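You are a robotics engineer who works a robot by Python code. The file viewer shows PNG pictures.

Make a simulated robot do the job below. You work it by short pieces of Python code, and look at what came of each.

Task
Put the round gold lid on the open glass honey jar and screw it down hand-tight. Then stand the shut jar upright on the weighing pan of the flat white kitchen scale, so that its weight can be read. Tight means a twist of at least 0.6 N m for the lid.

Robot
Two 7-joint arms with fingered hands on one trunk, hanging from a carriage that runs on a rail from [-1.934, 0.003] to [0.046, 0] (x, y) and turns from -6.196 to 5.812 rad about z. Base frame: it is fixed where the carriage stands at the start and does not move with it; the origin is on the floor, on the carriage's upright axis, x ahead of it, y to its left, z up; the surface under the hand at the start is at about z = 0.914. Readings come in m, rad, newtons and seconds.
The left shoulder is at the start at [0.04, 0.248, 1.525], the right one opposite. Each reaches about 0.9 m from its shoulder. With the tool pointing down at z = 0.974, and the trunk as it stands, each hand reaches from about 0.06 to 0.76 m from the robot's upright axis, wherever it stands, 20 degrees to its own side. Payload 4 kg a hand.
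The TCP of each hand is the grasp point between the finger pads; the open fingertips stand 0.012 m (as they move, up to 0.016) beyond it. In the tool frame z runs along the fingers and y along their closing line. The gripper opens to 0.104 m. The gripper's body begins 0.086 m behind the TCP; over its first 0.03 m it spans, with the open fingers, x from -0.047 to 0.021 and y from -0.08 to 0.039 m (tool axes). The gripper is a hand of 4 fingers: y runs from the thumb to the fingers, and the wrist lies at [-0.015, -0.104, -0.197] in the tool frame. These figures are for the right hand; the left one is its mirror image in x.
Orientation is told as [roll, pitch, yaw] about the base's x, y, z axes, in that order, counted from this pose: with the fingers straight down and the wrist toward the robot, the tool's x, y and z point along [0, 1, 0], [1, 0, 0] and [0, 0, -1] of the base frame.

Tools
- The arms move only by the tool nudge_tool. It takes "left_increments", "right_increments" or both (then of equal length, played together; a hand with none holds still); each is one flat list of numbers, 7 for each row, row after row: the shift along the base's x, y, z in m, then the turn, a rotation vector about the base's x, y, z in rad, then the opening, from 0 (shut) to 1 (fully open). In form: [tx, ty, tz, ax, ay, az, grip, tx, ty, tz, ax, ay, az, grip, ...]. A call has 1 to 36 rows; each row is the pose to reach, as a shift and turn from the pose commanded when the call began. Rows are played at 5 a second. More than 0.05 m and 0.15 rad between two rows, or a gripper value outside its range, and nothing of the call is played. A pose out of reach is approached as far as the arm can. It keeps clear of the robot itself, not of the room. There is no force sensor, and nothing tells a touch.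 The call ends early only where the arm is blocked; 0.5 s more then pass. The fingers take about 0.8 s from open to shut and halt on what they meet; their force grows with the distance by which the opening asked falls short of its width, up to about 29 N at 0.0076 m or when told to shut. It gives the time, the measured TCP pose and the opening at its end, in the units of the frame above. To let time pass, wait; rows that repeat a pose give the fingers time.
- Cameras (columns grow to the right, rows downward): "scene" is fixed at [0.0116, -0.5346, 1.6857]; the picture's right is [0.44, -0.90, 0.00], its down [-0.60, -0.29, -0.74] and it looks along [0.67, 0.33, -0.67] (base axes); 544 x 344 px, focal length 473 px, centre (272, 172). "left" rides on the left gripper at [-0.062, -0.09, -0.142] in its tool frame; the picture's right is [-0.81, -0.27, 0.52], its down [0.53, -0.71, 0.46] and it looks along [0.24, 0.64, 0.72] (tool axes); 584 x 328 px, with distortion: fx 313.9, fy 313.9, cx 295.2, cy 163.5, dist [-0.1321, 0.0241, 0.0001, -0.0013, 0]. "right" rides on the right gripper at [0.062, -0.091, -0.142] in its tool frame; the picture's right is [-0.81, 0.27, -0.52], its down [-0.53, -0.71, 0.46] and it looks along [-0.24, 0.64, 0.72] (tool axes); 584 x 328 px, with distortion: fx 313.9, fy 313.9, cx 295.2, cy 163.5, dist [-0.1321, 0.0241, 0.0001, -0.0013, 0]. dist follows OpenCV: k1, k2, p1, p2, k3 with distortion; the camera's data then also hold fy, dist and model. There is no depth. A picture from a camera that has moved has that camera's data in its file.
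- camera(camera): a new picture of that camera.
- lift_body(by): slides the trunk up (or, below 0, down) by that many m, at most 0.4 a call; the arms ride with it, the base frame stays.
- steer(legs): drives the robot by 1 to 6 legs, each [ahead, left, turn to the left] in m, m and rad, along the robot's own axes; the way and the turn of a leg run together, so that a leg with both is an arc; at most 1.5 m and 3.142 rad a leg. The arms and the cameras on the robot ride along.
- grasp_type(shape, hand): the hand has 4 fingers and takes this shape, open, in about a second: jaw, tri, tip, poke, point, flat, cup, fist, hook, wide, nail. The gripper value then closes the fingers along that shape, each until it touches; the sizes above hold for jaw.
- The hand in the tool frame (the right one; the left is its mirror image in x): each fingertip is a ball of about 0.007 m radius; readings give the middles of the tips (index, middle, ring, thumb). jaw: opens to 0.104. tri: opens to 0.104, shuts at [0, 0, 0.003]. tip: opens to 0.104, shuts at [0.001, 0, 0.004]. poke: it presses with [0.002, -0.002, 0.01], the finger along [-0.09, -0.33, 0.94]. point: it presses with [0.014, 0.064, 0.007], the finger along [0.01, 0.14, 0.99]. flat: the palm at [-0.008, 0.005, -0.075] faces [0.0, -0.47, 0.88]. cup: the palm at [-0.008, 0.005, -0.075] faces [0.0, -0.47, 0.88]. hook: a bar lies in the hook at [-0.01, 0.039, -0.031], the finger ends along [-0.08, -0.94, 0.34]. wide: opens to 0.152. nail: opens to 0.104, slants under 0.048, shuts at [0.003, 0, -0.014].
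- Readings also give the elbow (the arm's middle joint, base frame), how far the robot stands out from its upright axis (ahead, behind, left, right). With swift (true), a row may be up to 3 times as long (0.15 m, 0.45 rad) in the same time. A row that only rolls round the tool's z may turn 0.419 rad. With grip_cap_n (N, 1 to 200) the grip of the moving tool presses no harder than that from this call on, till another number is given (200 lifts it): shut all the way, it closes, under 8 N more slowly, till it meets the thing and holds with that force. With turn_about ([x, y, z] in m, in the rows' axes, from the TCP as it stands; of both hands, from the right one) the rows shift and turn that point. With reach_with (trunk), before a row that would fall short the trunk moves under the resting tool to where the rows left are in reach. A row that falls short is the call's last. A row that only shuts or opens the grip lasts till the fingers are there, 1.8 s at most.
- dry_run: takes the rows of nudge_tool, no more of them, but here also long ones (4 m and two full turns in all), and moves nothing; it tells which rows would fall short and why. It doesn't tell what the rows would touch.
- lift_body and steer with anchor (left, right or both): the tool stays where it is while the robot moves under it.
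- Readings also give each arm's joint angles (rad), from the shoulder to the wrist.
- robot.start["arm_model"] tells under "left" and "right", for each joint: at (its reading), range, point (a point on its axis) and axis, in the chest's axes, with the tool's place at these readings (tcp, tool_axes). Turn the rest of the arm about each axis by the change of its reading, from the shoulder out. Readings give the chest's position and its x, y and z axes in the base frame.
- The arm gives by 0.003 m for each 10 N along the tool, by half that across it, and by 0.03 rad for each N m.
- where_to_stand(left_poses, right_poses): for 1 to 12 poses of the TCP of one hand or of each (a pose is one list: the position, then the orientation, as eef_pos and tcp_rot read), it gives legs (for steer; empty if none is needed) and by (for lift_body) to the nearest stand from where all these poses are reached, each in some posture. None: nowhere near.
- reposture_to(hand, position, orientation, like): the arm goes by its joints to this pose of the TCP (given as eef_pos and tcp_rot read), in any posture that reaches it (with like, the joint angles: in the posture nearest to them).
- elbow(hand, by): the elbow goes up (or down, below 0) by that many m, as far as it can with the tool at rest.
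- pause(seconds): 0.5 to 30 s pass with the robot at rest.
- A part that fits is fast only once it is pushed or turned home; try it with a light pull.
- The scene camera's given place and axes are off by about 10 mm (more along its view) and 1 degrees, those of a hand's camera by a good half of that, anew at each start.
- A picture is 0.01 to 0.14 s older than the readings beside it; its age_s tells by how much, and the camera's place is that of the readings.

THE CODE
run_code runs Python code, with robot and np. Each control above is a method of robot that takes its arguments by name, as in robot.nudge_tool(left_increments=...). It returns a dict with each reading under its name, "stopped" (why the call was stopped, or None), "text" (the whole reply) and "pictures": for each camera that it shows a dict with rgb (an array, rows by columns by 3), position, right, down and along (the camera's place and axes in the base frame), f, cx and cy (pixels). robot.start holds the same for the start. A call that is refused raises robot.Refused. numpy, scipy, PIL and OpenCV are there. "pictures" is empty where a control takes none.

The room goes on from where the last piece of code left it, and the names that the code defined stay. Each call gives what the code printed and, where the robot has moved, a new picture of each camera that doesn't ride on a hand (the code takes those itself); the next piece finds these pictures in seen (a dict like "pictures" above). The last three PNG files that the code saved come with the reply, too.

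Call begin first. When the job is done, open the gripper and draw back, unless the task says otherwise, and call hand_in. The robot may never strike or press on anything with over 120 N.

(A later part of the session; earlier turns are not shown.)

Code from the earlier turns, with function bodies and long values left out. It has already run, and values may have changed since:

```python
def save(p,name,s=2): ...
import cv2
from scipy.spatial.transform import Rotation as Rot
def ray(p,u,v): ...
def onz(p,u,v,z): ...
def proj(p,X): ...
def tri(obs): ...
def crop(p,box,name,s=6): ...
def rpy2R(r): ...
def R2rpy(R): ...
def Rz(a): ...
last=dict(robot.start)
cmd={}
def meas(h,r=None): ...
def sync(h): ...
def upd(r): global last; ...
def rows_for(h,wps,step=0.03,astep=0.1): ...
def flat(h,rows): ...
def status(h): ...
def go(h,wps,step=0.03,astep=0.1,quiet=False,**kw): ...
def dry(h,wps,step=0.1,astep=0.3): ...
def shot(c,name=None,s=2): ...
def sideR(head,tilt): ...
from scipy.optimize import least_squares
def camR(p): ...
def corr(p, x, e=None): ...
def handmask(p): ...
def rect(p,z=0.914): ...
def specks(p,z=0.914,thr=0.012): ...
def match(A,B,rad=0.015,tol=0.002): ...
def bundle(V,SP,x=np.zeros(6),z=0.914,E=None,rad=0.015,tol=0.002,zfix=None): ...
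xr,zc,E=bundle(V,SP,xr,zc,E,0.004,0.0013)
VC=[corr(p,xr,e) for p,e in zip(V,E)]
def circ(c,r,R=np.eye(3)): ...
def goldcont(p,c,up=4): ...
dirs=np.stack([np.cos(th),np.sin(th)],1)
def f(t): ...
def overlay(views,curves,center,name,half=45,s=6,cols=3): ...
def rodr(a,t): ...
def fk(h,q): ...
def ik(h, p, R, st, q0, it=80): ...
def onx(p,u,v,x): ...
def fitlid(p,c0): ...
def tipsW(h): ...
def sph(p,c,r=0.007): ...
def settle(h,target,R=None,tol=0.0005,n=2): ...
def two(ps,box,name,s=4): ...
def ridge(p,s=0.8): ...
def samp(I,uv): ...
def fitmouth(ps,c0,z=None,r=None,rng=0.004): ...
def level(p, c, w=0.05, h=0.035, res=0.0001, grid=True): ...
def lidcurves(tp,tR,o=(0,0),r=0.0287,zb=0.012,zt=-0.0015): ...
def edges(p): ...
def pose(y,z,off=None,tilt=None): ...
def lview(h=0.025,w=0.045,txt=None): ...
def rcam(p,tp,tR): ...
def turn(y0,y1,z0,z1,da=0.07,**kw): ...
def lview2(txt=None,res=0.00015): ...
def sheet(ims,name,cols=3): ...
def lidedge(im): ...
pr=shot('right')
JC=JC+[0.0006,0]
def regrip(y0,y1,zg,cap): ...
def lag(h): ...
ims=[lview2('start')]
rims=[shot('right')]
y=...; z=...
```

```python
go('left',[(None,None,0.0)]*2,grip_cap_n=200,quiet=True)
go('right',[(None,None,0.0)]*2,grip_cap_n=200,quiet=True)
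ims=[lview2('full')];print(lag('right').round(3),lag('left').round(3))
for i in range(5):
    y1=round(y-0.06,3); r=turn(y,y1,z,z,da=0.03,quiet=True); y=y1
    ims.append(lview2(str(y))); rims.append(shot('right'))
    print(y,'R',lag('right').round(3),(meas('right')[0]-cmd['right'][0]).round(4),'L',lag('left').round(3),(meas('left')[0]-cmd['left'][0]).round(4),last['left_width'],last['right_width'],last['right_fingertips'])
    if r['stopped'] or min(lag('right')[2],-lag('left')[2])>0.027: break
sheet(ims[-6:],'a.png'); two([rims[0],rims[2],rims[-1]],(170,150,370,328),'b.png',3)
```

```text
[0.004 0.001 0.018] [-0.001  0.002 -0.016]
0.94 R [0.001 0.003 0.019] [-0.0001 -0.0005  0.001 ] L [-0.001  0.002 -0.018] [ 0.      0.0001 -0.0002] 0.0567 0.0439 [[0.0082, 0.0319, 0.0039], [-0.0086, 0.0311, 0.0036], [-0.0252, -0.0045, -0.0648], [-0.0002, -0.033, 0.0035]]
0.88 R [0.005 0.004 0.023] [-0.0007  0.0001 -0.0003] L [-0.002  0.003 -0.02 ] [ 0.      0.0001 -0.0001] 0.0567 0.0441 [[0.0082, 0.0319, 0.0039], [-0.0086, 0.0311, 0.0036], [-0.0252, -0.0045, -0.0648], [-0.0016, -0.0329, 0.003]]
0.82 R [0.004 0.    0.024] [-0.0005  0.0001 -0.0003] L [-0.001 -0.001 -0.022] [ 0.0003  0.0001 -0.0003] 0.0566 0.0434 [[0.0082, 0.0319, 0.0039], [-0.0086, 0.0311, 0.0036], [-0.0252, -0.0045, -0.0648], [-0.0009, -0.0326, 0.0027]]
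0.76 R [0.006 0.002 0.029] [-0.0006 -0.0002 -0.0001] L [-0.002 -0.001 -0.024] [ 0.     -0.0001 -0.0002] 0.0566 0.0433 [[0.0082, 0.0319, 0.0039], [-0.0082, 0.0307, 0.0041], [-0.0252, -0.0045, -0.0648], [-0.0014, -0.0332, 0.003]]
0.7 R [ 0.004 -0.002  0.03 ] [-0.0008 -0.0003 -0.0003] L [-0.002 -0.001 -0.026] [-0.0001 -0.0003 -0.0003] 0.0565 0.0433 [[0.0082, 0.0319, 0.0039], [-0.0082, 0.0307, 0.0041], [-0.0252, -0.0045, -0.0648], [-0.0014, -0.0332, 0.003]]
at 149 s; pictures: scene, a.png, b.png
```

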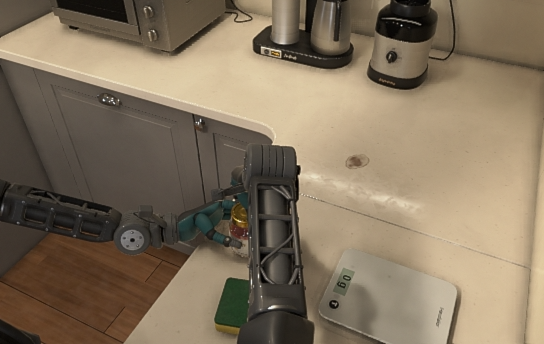

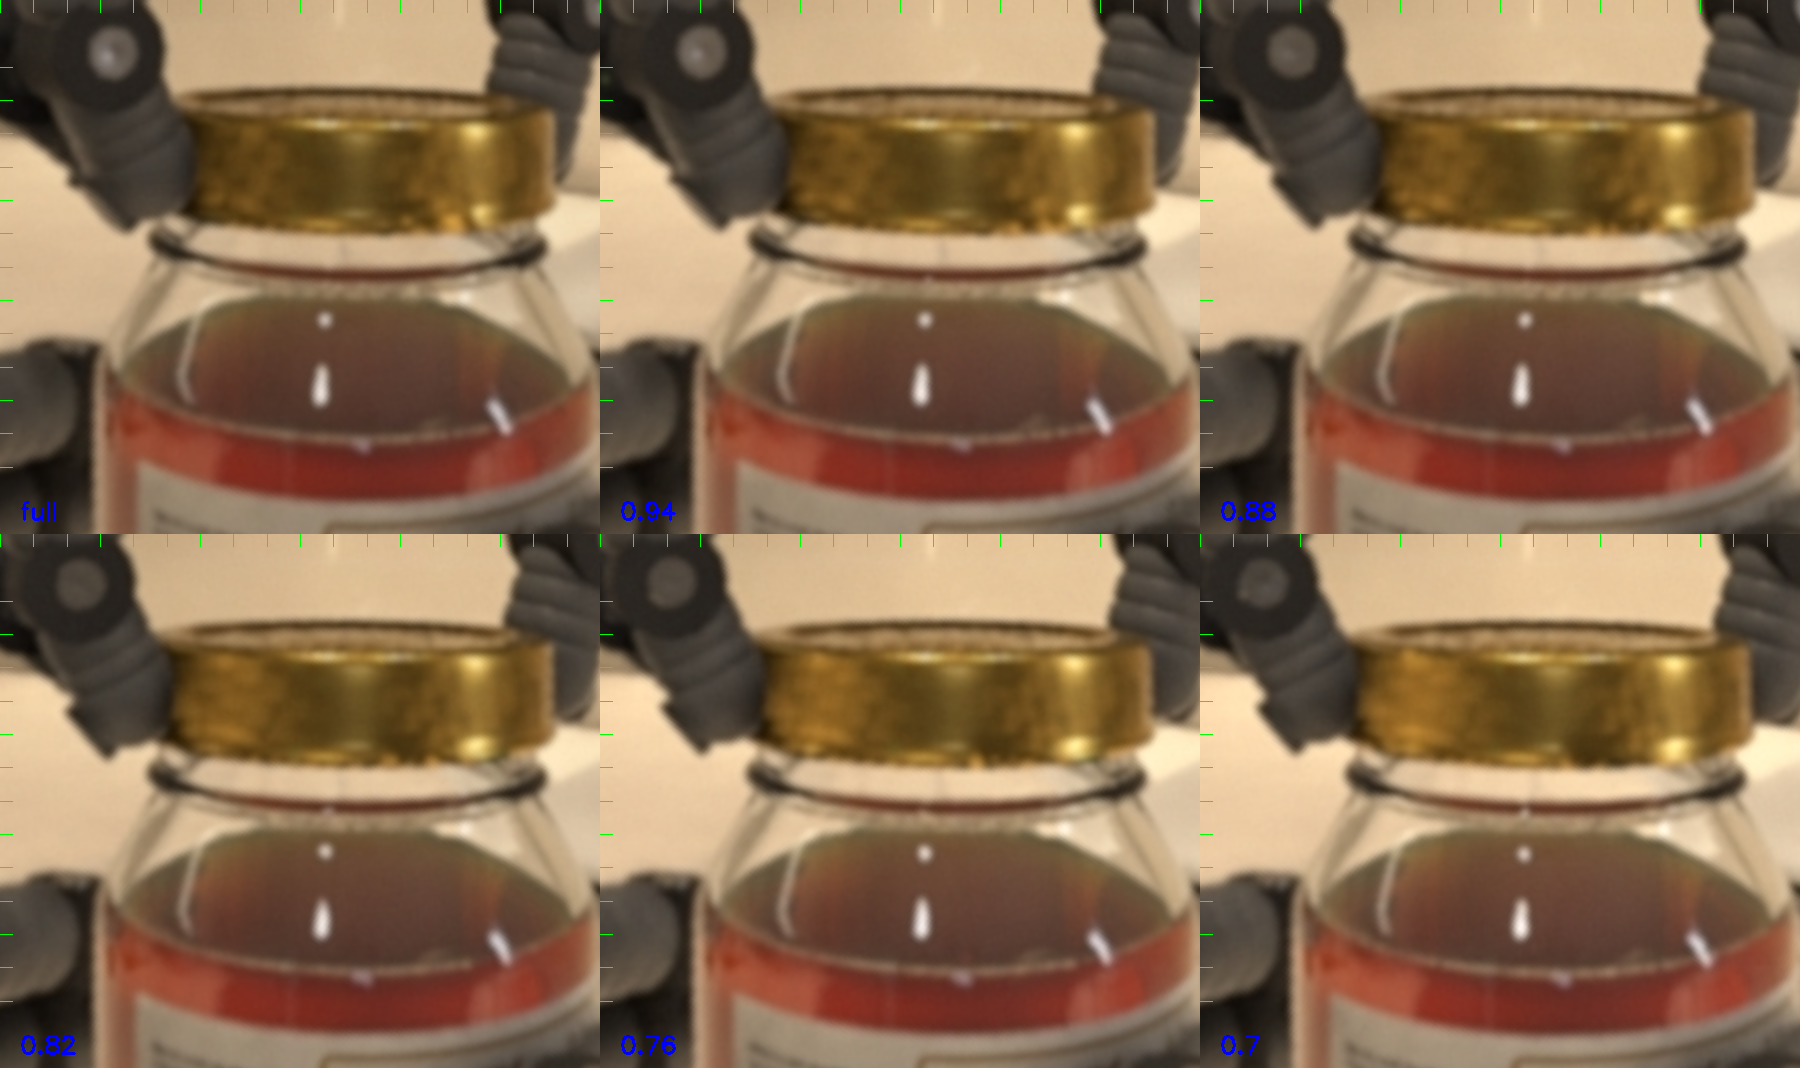

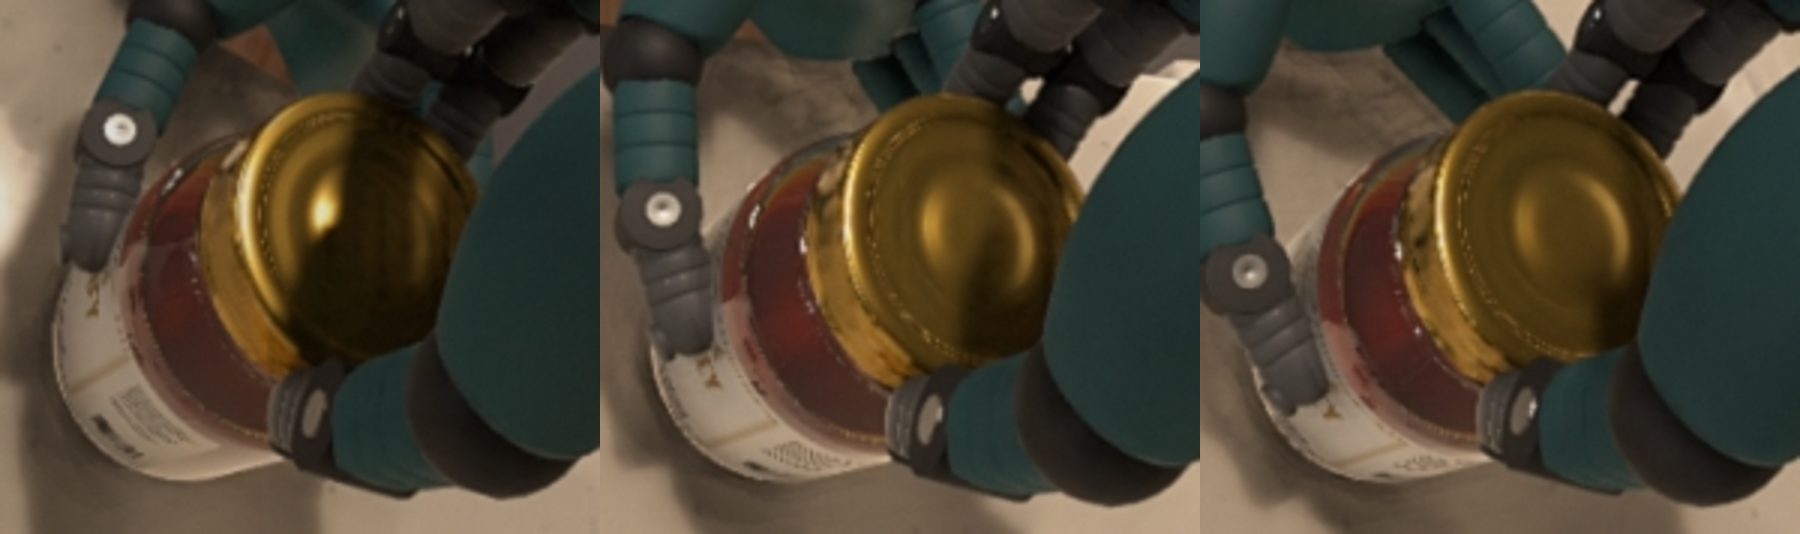

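```python
y1=round(y-0.06,3); r=turn(y,y1,z,z,da=0.03,quiet=True); y=y1
upd(robot.pause(seconds=1.0))
a_R,a_L=lag('right'),lag('left'); print('loaded',a_R.round(3),a_L.round(3))
ims=[lview2('loaded')]
go('right',[(None,None,0.5)],quiet=True);go('right',[(None,None,0.8)],quiet=True)
upd(robot.pause(seconds=0.5))
b_R,b_L=lag('right'),lag('left'); print('free',b_R.round(3),b_L.round(3),'torque',(a_R-b_R)[2]/0.03,(b_L-a_L)[2]/0.03)
ims.append(lview2('released'))
go('right',[(cmd['right'][0]+[0,0,0.05],None,None),([0.52,-0.40,1.15],rpy2R([0,0,0.3]),None)],step=0.025)
ims.append(lview2('clear')); sheet(ims,'a.png'); print(last['right_elbow'])
ps1=shot('right','v1.png')
```

```text
loaded [ 0.005 -0.004  0.033] [-0.001  0.    -0.028]
free [ 0.005 -0.004  0.005] [-0.001 -0.     0.001] torque 0.9333302220911687 0.9666665499525425
right t 156.3 pos [ 0.5198 -0.4037  1.1521] rpy [-0.001 -0.003  0.3  ] w 0.0848 dp [-0.0002 -0.0037  0.0021] drot [-0.    -0.003 -0.   ]
[0.0979, -0.5354, 1.2441]
at 156 s; pictures: scene, a.png, v1.png
```

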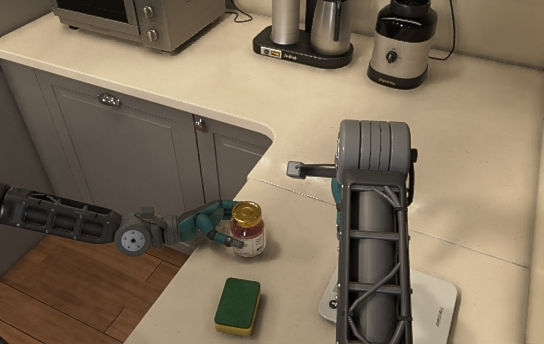

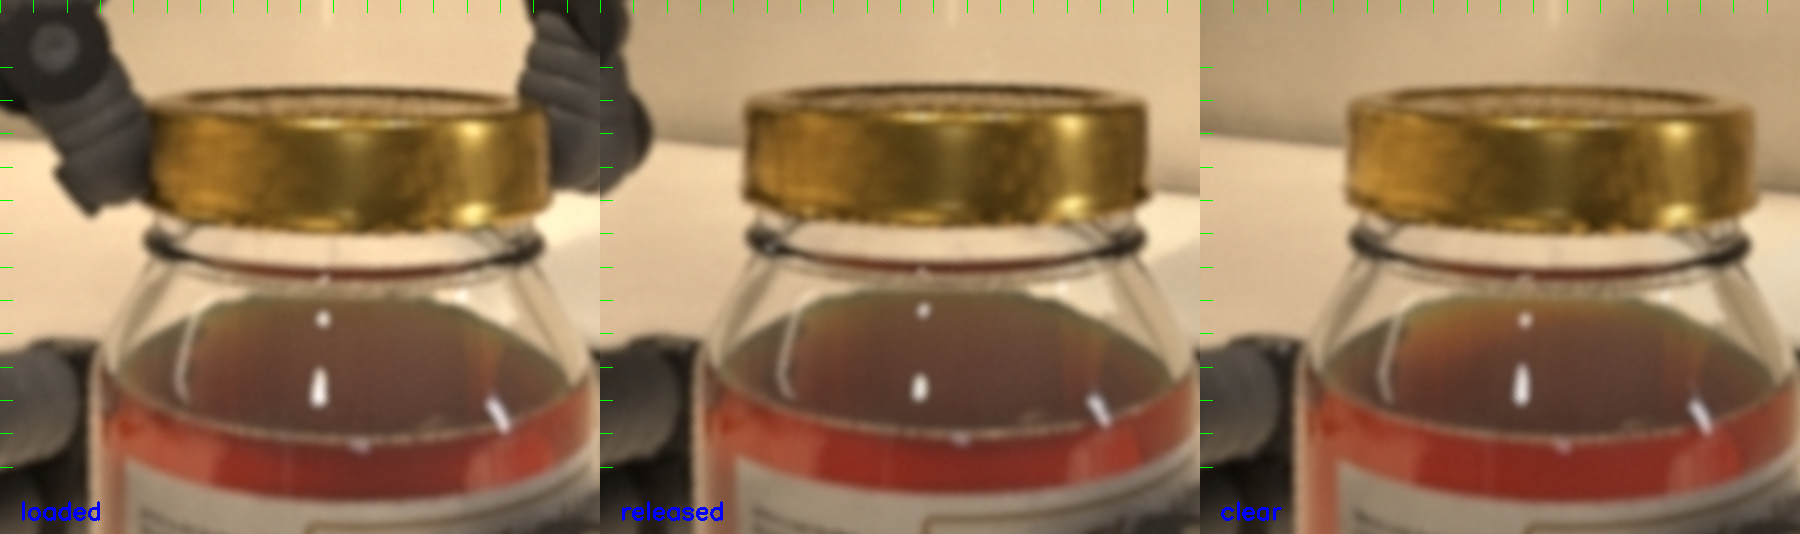

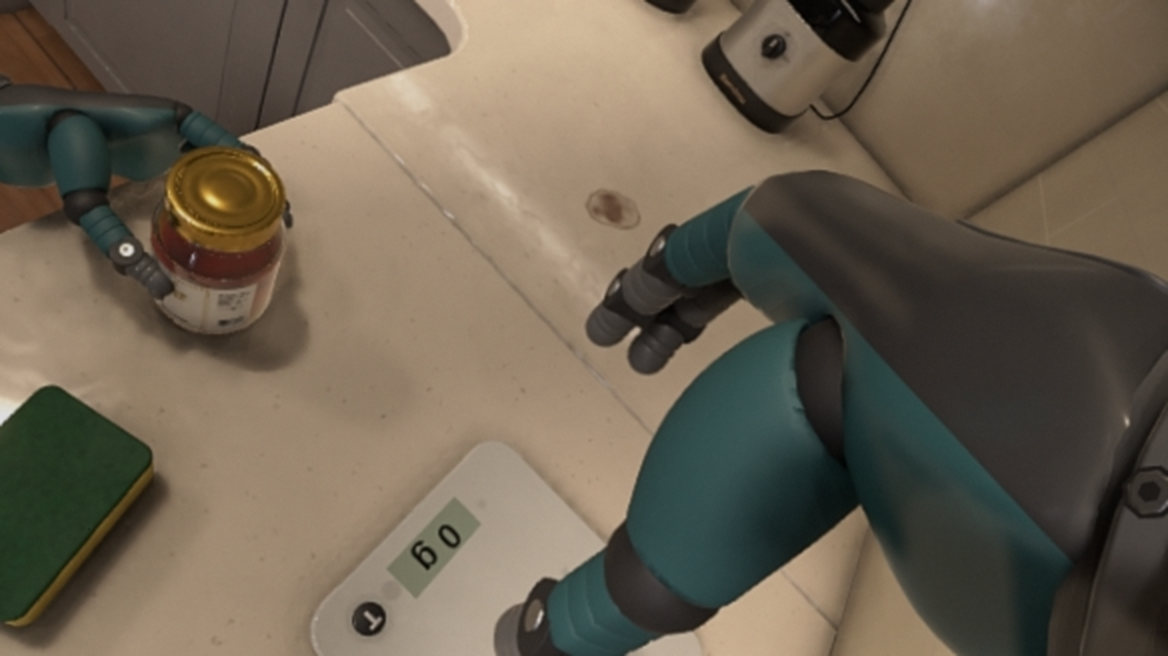

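```python
qs=corr(ps1,xr)
h=lambda u,v:(u/2-.25,v/2-.25)
T,e=tri([(VC[0],*h(373,370)),(VC[1],*h(550,532)),(VC[3],*h(161,641)),(qs,*h(368,619))]);print('T',T,np.round(e,4))
Dc,e=tri([(VC[0],*h(412,285)),(VC[1],*h(575,420)),(VC[3],*h(372,628)),(VC[4],*h(566,534)),(qs,*h(456,497))]);print('disp corner',Dc,np.round(e,4))
zs=(T[2]+Dc[2])/2
def top(p,z,x0=0.42,x1=0.70,y0=-0.66,y1=-0.34,res=0.0004):
    a,b=np.meshgrid(np.arange(x0,x1,res),np.arange(y1,y0,-res))
    uv=proj(p,np.stack([a.ravel(),b.ravel(),np.full(a.size,z)],1)).astype(np.float32).reshape(a.shape+(2,))
    im=cv2.remap(p['rgb'],uv[...,0],uv[...,1],cv2.INTER_CUBIC)
    for x in np.arange(0.45,x1,0.05):
        for yy in np.arange(-0.65,y1,0.05): cv2.drawMarker(im,(int((x-x0)/res),int((y1-yy)/res)),(255,0,0),0,8)
    return im
sheet([top(VC[0],zs),top(qs,zs)],'a.png',2)
```

```text
T [ 0.5017 -0.4147  0.9331] [0.0004 0.0002 0.0005 0.0009]
disp corner [ 0.586  -0.4033  0.9323] [0.0005 0.0008 0.0009 0.0003 0.0008]
at 156 s; pictures: a.png
```

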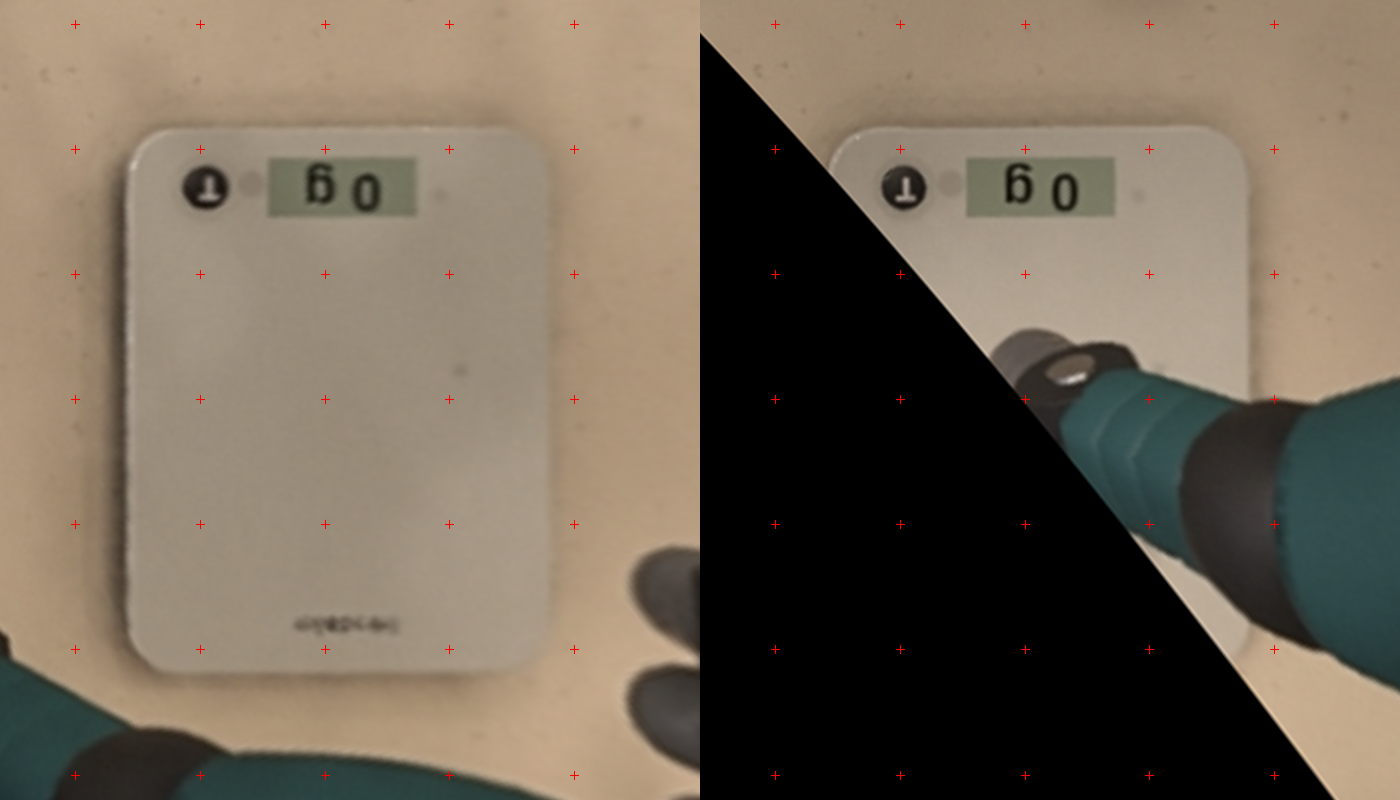

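```python
for g in (0.6,0.7,1.0): go('left',[(None,None,g)],quiet=True)
go('left',[(None,None,1.0)]*2)
go('left',[(cmd['left'][0]+[0,0.05,0.01],None,None),(cmd['left'][0]+[0,0.11,0.04],None,None)],step=0.015)
go('right',[([0.55,-0.29,1.10],rpy2R([0,0,0.4]),0.8)],step=0.025)
upd(robot.pause(seconds=0.5))
pr=shot('right','v1.png'); qa=corr(pr,xr); qb=rcam(pr,*cmd['right'][:2])
def fitlid2(p,c0,zb=0.9985,zt=1.0105):
    ct=goldcont(p,[c0[0],c0[1],zt])
    d=proj(p,[c0[0],c0[1],zt+0.01])[0]-proj(p,[c0[0],c0[1],zt])[0]; d/=np.linalg.norm(d)
    k=dirs@d>0.1
    def f(t):
        pts=np.vstack([circ([t[0],t[1],zb],0.0287),circ([t[0],t[1],zt],0.0287)])
        return ((proj(p,pts)@dirs.T).max(0)-(ct@dirs.T).max(0))[k]
    s=least_squares(f,c0[:2],loss='soft_l1',f_scale=0.5,x_scale=0.001);return s.x,np.std(s.fun)
print(fitlid2(qa,JC),fitlid2(qb,JC),JC)
overlay([qa,qb],[circ([*JC,1.0105],0.0287),circ([*JC,0.9985],0.0287),circ([*JC,0.97],0.034),circ([*JC,0.919],0.0335)],[*JC,0.97],'a.png',half=70,s=5,cols=2)
print(last['right_elbow'])
```

```text
left t 164.6 pos [ 0.5686 -0.2043  0.9582] rpy [-1.492  0.004  0.003] w 0.0947 dp [ 0.0001 -0.0013 -0.0008] drot [-0.001  0.004  0.002]
left t 167.0 pos [ 0.5692 -0.0931  0.9985] rpy [-1.492  0.004  0.003] w 0.0947 dp [ 0.0007 -0.0001 -0.0005] drot [-0.001  0.004  0.002]
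right t 168.5 pos [ 0.5507 -0.2891  1.1005] rpy [-0.004  0.004  0.396] w 0.0848 dp [0.0007 0.0009 0.0005] drot [-0.005  0.002 -0.004]
(array([ 0.5698, -0.204 ]), np.float64(0.16864885167606836)) (array([ 0.5701, -0.2055]), np.float64(0.19542374482975422)) [ 0.5704 -0.205 ]
[0.1523, -0.4806, 1.2021]
at 169 s; pictures: scene, v1.png, a.png
```

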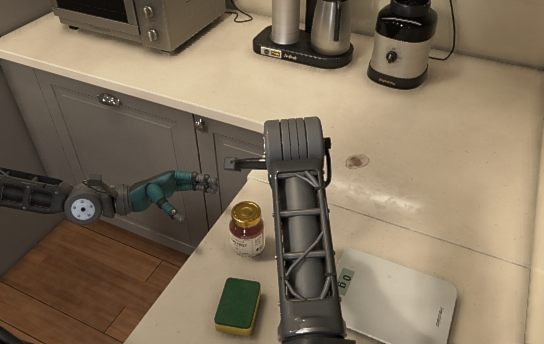

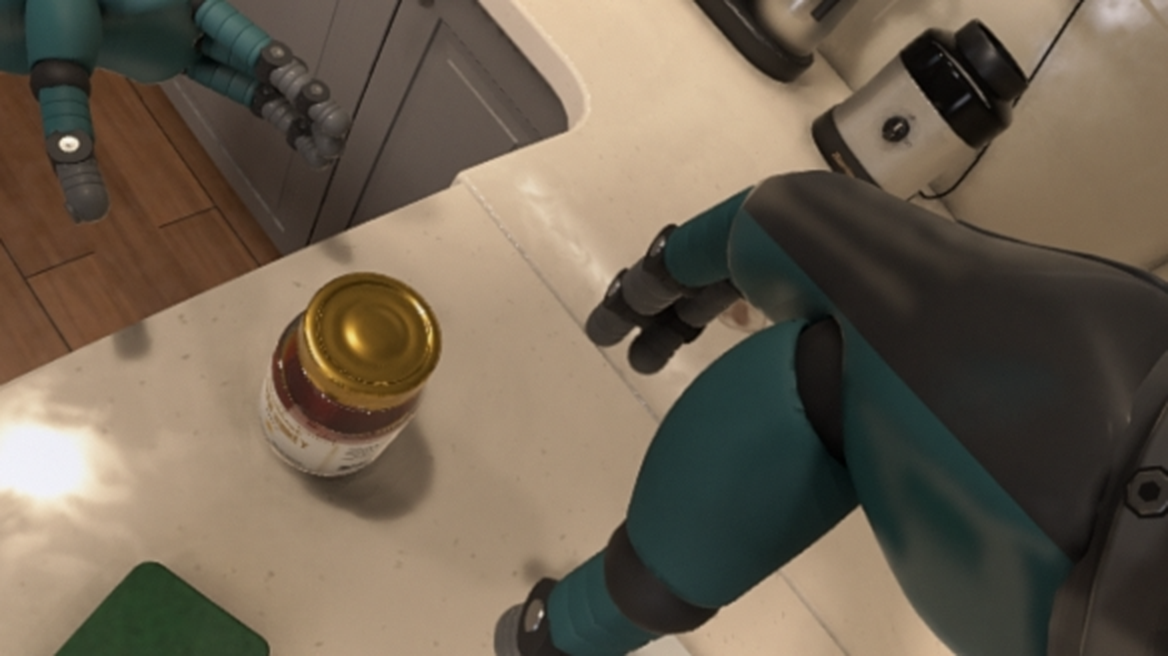

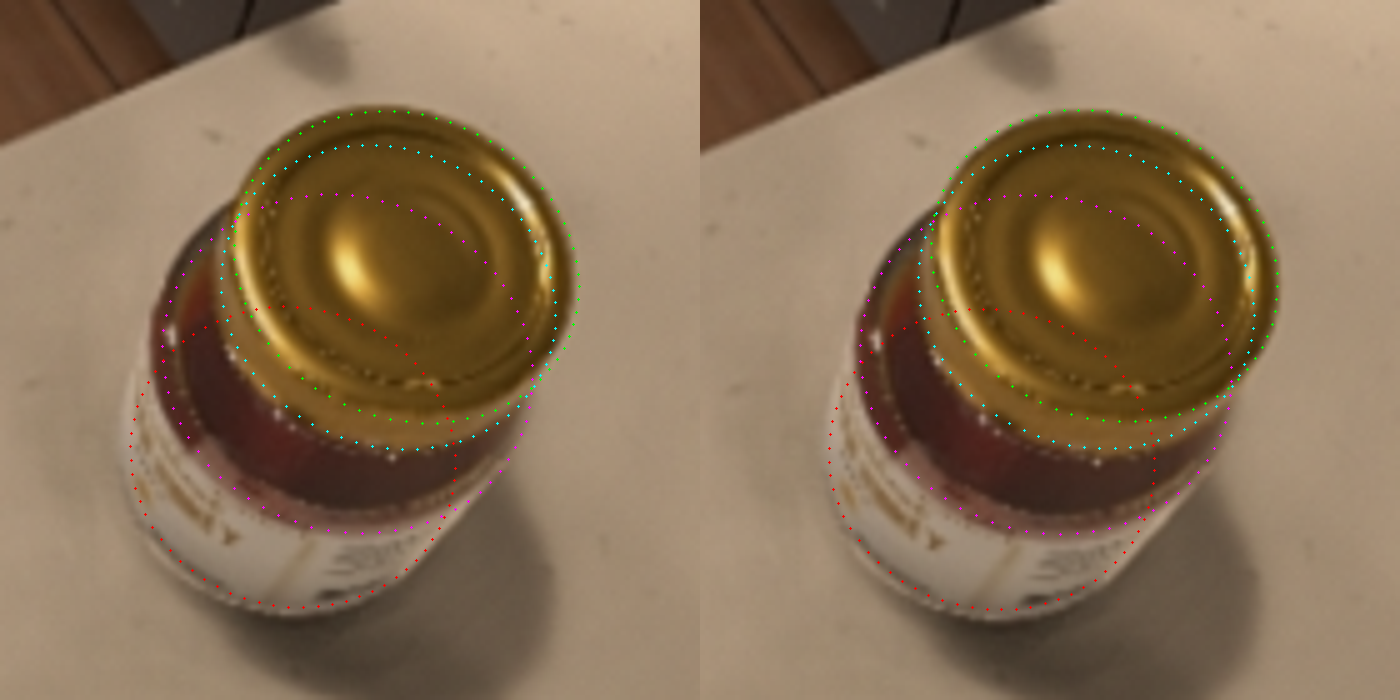

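```python
JC=np.array([0.5701,-0.205]); YC=0.4
pS,RSc=pose(YC,1.009); pS[:2]+=np.array([0.5555,-0.513])-JC
dry('right',[(*pose(YC,1.05),None),(*pose(YC,1.009),None),(*pose(YC,1.06),None),(pS+[0,0,0.05],None,None),(pS+[0,0,0.018],None,None)])
go('right',[(*pose(YC,1.045),0.8),(*pose(YC,1.009),0.8)],step=0.012)
go('right',[(None,None,0.62)],quiet=True)
go('right',[(None,None,0.0)],grip_cap_n=10,quiet=True)
go('right',[(None,None,0.0)]*2,grip_cap_n=22);print(last['right_fingertips'])
g0=shot('right'); l0=shot('left')
go('right',[(*pose(YC,1.021),None)],step=0.003); upd(robot.pause(seconds=1.5));status('right');print(last['right_fingertips'])
g1=shot('right'); l1=shot('left')
two([g0,g1],(170,150,370,328),'a.png',4); two([l0,l1],(300,150,520,328),'b.png',4)
```

```text
9 every row is in reach
right fingertips at the last pose, as now bent (base frame): [[0.598, -0.485, 1.023], [0.605, -0.502, 1.023], [0.56, -0.539, 1.082], [0.51, -0.532, 1.024]]
right t 173.8 pos [ 0.5708 -0.2052  1.0095] rpy [-0.002  0.004  0.396] w 0.0848 dp [ 0.0002 -0.0004  0.0005] drot [-0.003  0.003 -0.004]
right t 176.9 pos [ 0.5711 -0.205   1.0093] rpy [-0.002  0.002  0.396] w 0.0474 dp [ 0.0005 -0.0002  0.0003] drot [-0.003  0.001 -0.004]
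[[0.0089, 0.0312, 0.0044], [-0.0088, 0.0293, 0.0037], [-0.0247, -0.0061, -0.0644], [0.0002, -0.0351, 0.0025]]
right t 178.2 pos [ 0.5698 -0.2054  1.0203] rpy [-0.002  0.004  0.396] w 0.0461 dp [-0.0008 -0.0006 -0.0007] drot [-0.003  0.003 -0.004]
right t 179.7 pos [ 0.571  -0.2043  1.0203] rpy [-0.002  0.004  0.396] w 0.0459 dp [ 0.0004  0.0005 -0.0007] drot [-0.003  0.003 -0.004]
[[0.0088, 0.0323, 0.0042], [-0.0088, 0.03, 0.0041], [-0.0245, -0.0043, -0.0653], [0.0014, -0.0352, 0.0037]]
at 180 s; pictures: scene, a.png, b.png
```

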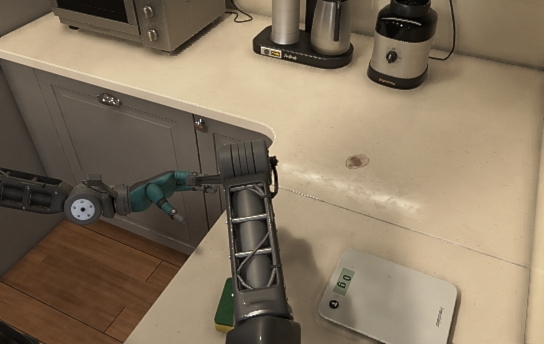

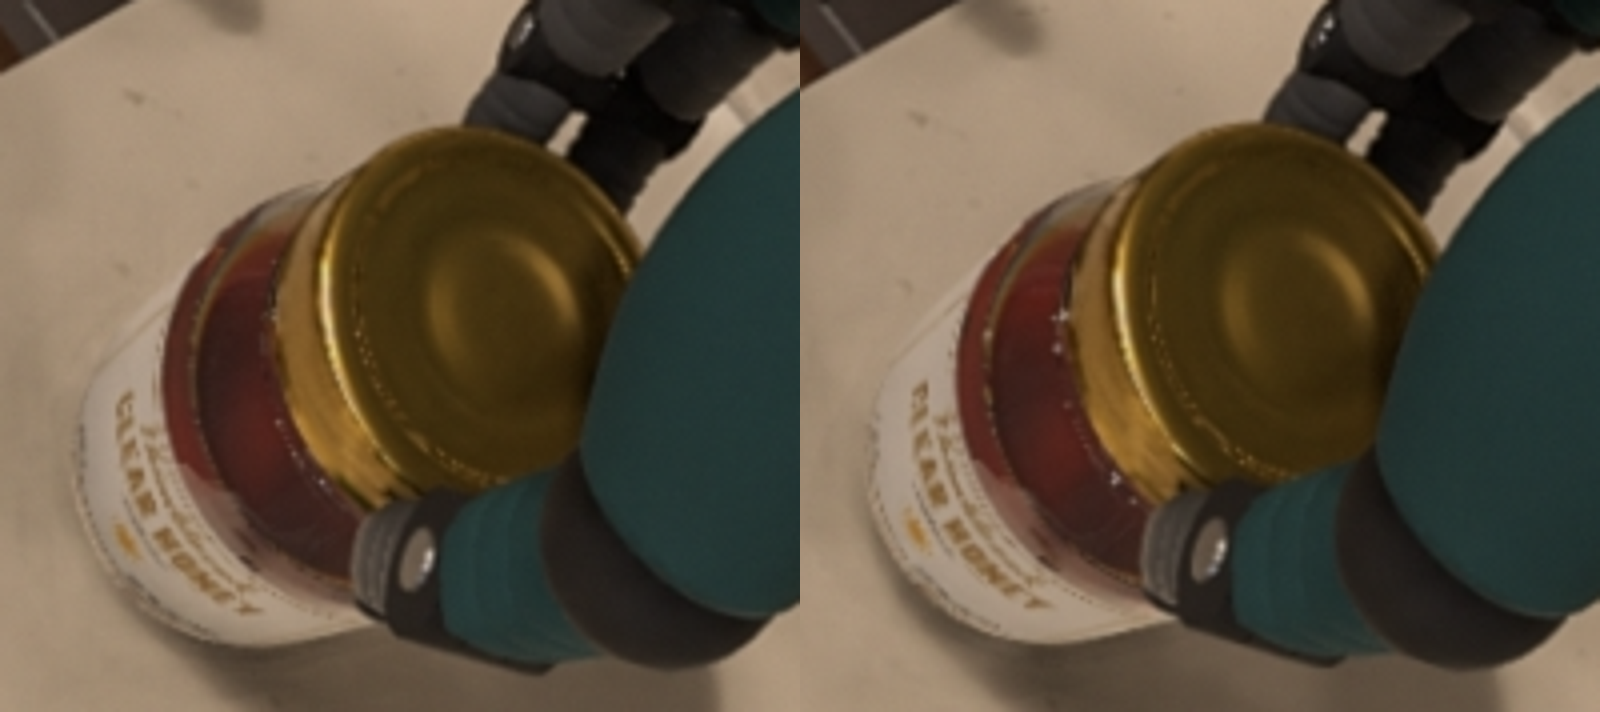

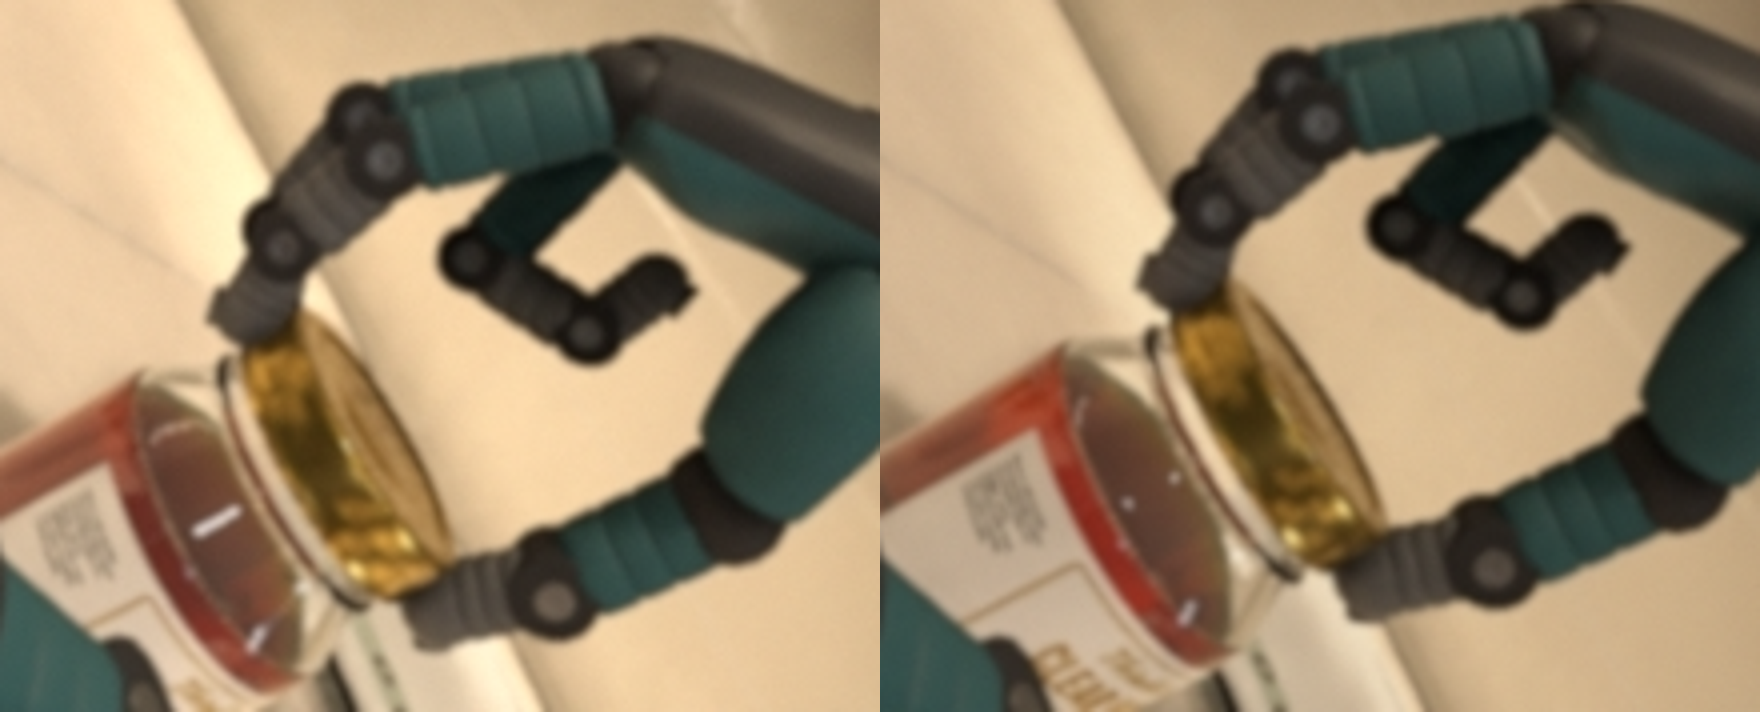

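```python
go('right',[(*pose(YC,1.055),None)],step=0.008,quiet=True)
p0=cmd['right'][0].copy(); p1=np.array([pS[0],pS[1],1.055])
wp=[(p0+(p1-p0)*(0.5-0.5*np.cos(np.pi*i/24)),None,None) for i in range(1,25)]
go('right',wp[:14]); print(last['right_elbow'])
go('right',wp[14:]); print(last['right_elbow'])
go('right',[([pS[0],pS[1],1.034],None,None)],step=0.005)
print(last['right_elbow'],last['right_fingertips'])
g2=shot('right','v1.png'); l2=shot('left','v2.png'); two([g1,g2],(170,150,370,328),'a.png',4)
```

```text
right t 186.4 pos [ 0.561  -0.3969  1.0525] rpy [-0.002  0.004  0.396] w 0.0457 dp [-0.0004  0.0018 -0.0025] drot [-0.003  0.003 -0.004]
[0.1234, -0.5032, 1.2067]
right t 188.9 pos [ 0.5561 -0.5121  1.0538] rpy [-0.002  0.004  0.396] w 0.0457 dp [ 0.0001  0.0007 -0.0012] drot [-0.003  0.003 -0.004]
[0.1163, -0.5203, 1.2323]
right t 190.3 pos [ 0.5557 -0.513   1.0351] rpy [-0.002  0.004  0.396] w 0.0457 dp [-0.0003 -0.0002  0.0011] drot [-0.003  0.003 -0.004]
[0.1156, -0.5175, 1.2269] [[0.0088, 0.0323, 0.0042], [-0.0091, 0.0307, 0.004], [-0.0245, -0.0043, -0.0653], [0.0003, -0.0352, 0.0036]]
at 191 s; pictures: scene, v1.png, v2.png, a.png
```

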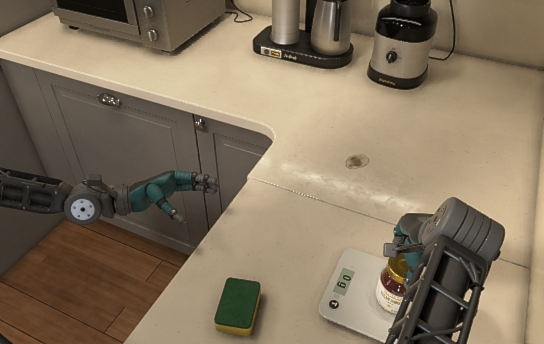

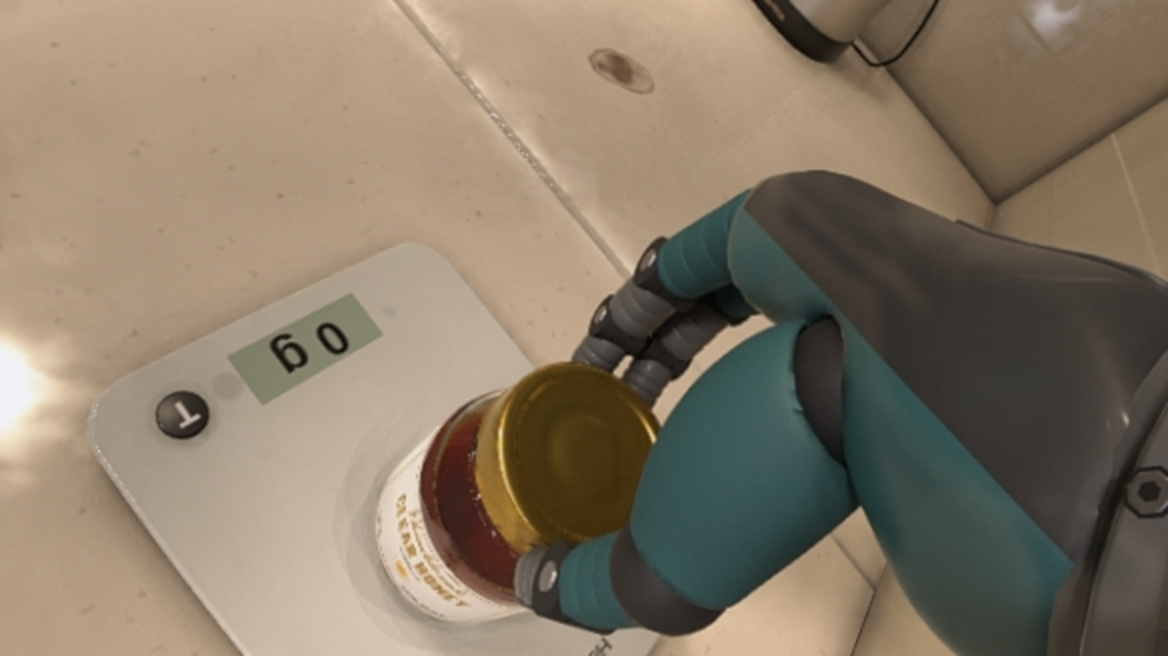

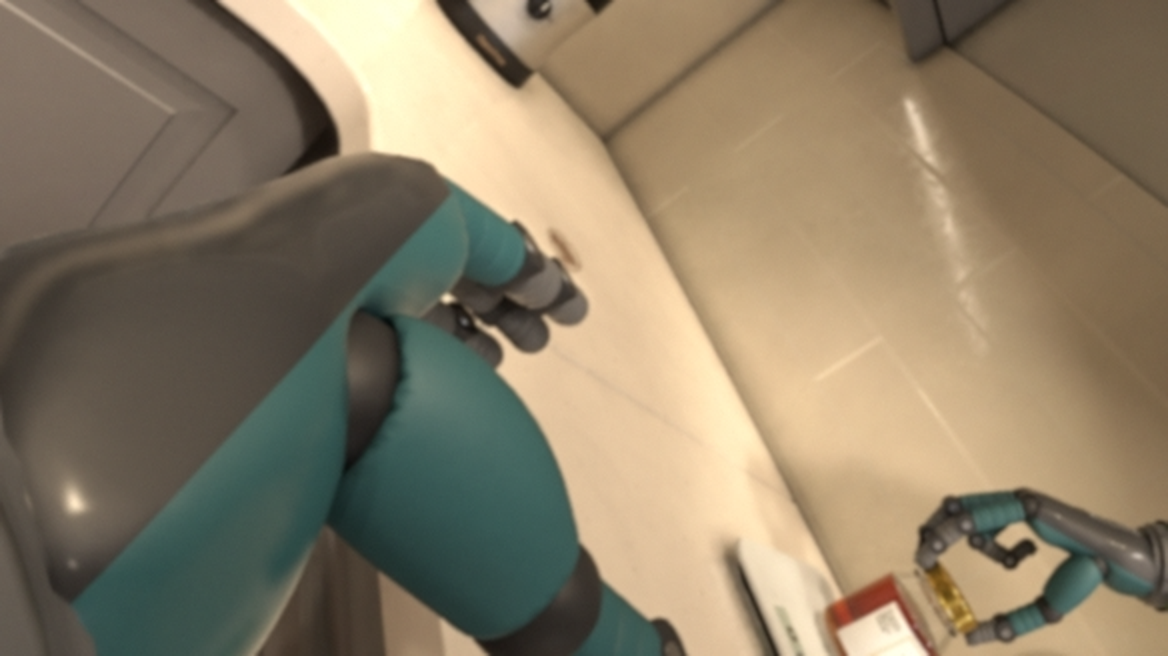

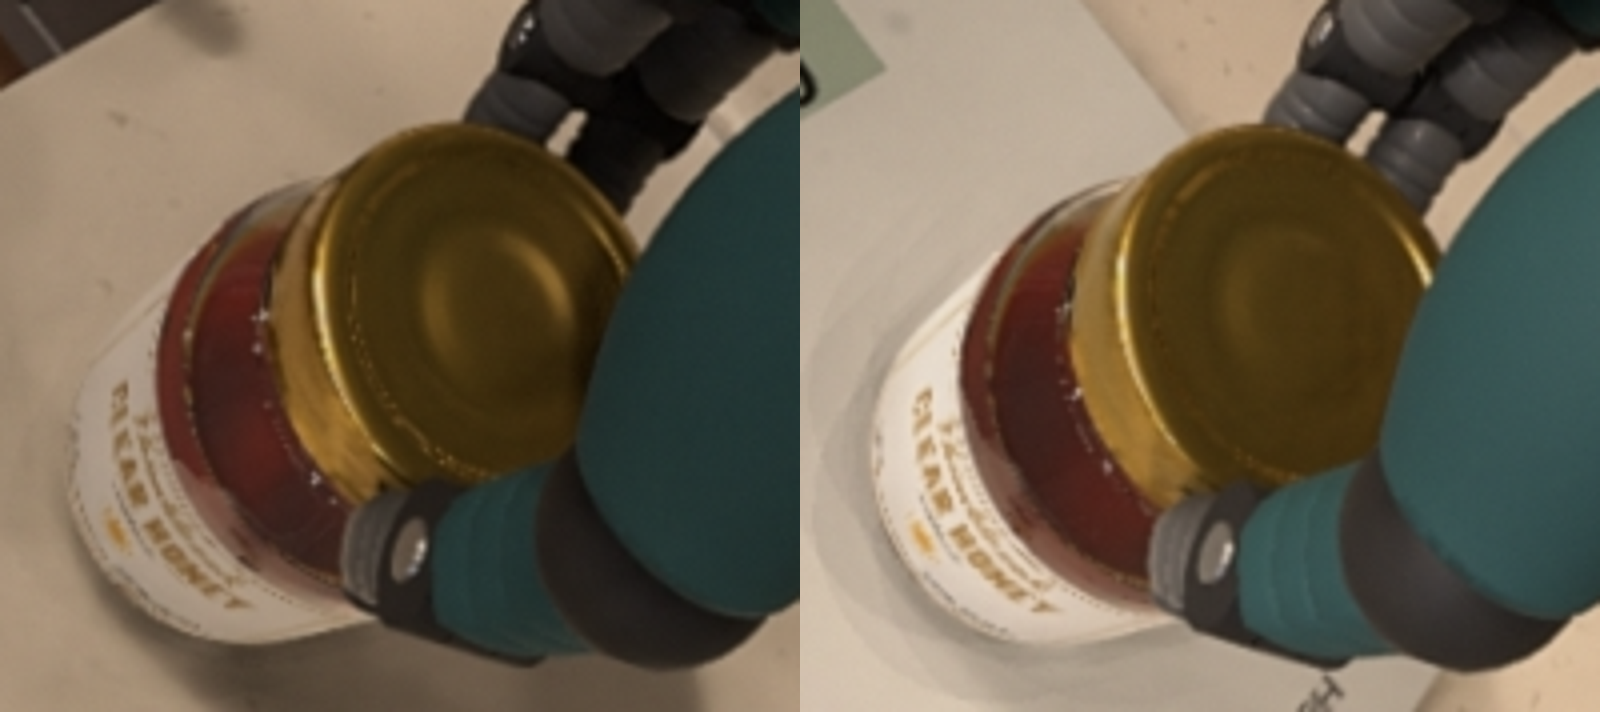

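```python
ims=[]
for zz in (1.030,1.0285,1.027):
    go('right',[([pS[0],pS[1],zz],None,None)],step=0.001); upd(robot.pause(seconds=0.6))
    p=shot('right'); ims.append(cv2.resize(p['rgb'][110:328,40:340][::-1,::-1],None,fx=2,fy=2,interpolation=cv2.INTER_CUBIC))
sheet(ims,'a.png')
```

```text
right t 193.6 pos [ 0.5558 -0.5124  1.0309] rpy [-0.002  0.002  0.396] w 0.0462 dp [-0.0002  0.0004  0.0009] drot [-0.003  0.001 -0.004]
right t 194.9 pos [ 0.5555 -0.5118  1.0277] rpy [-0.002  0.004  0.396] w 0.0462 dp [-0.0005  0.001  -0.0008] drot [-0.003  0.003 -0.004]
right t 196.1 pos [ 0.5562 -0.5122  1.0277] rpy [-0.002  0.002  0.396] w 0.0462 dp [0.0002 0.0006 0.0007] drot [-0.003  0.001 -0.004]
at 197 s; pictures: scene, a.png
```

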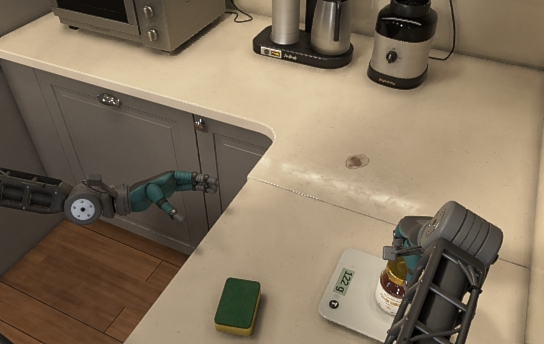

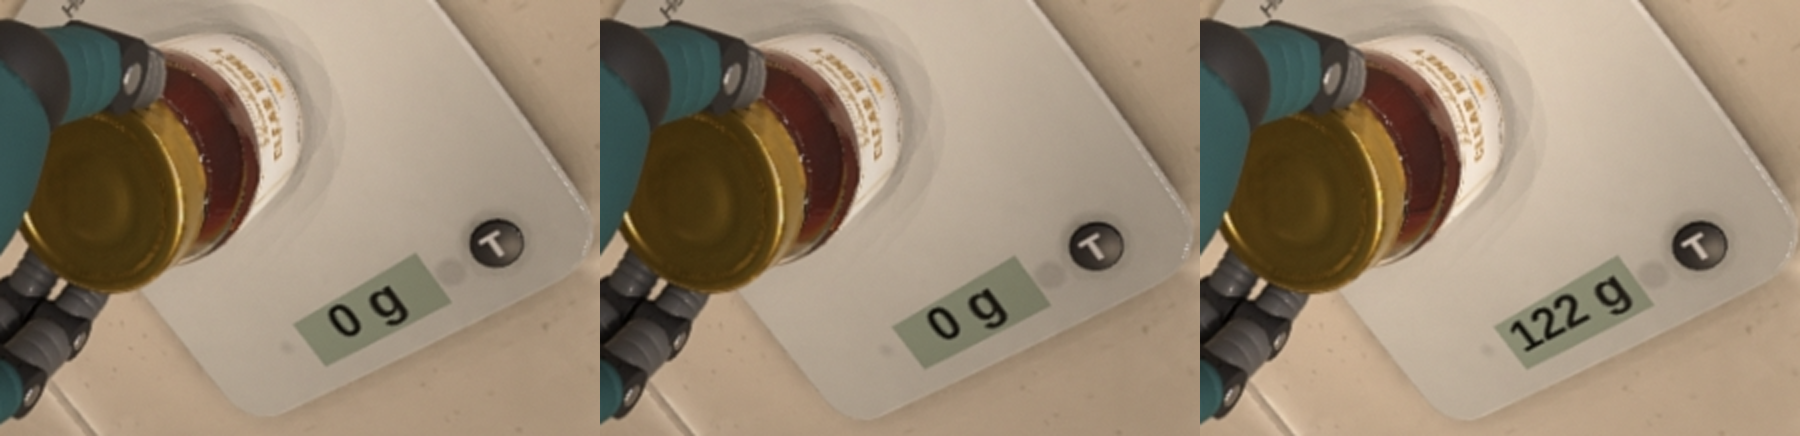

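```python
go('right',[([pS[0],pS[1],1.0262],None,None)],quiet=True)
for g in (0.5,0.6,0.85): go('right',[(None,None,g)],quiet=True)
go('right',[([pS[0],pS[1],1.085],None,None)],step=0.012)
go('right',[([0.54,-0.42,1.15],rpy2R([0,0,0.0]),1.0)],step=0.02); print(last['right_elbow'])
go('left',[(cmd['left'][0]+[0,0.08,0.06],None,None)],step=0.02)
upd(robot.pause(seconds=1.5))
pf=shot('right','v1.png'); lf=shot('left','v2.png')
```

```text
right t 203.3 pos [ 0.556  -0.5143  1.0855] rpy [-0.002  0.004  0.396] w 0.0881 dp [ 0.     -0.0015  0.0005] drot [-0.003  0.003 -0.004]
right t 204.9 pos [ 0.54   -0.4192  1.1504] rpy [-0.003 -0.003 -0.007] w 0.0947 dp [0.     0.0008 0.0004] drot [-0.003 -0.003 -0.007]
[0.1108, -0.5279, 1.2413]
left t 206.3 pos [ 0.5697 -0.0122  1.0595] rpy [-1.491  0.004  0.004] w 0.0947 dp [0.0012 0.0008 0.0005] drot [-0.     0.004  0.003]
at 208 s; pictures: scene, v1.png, v2.png
```

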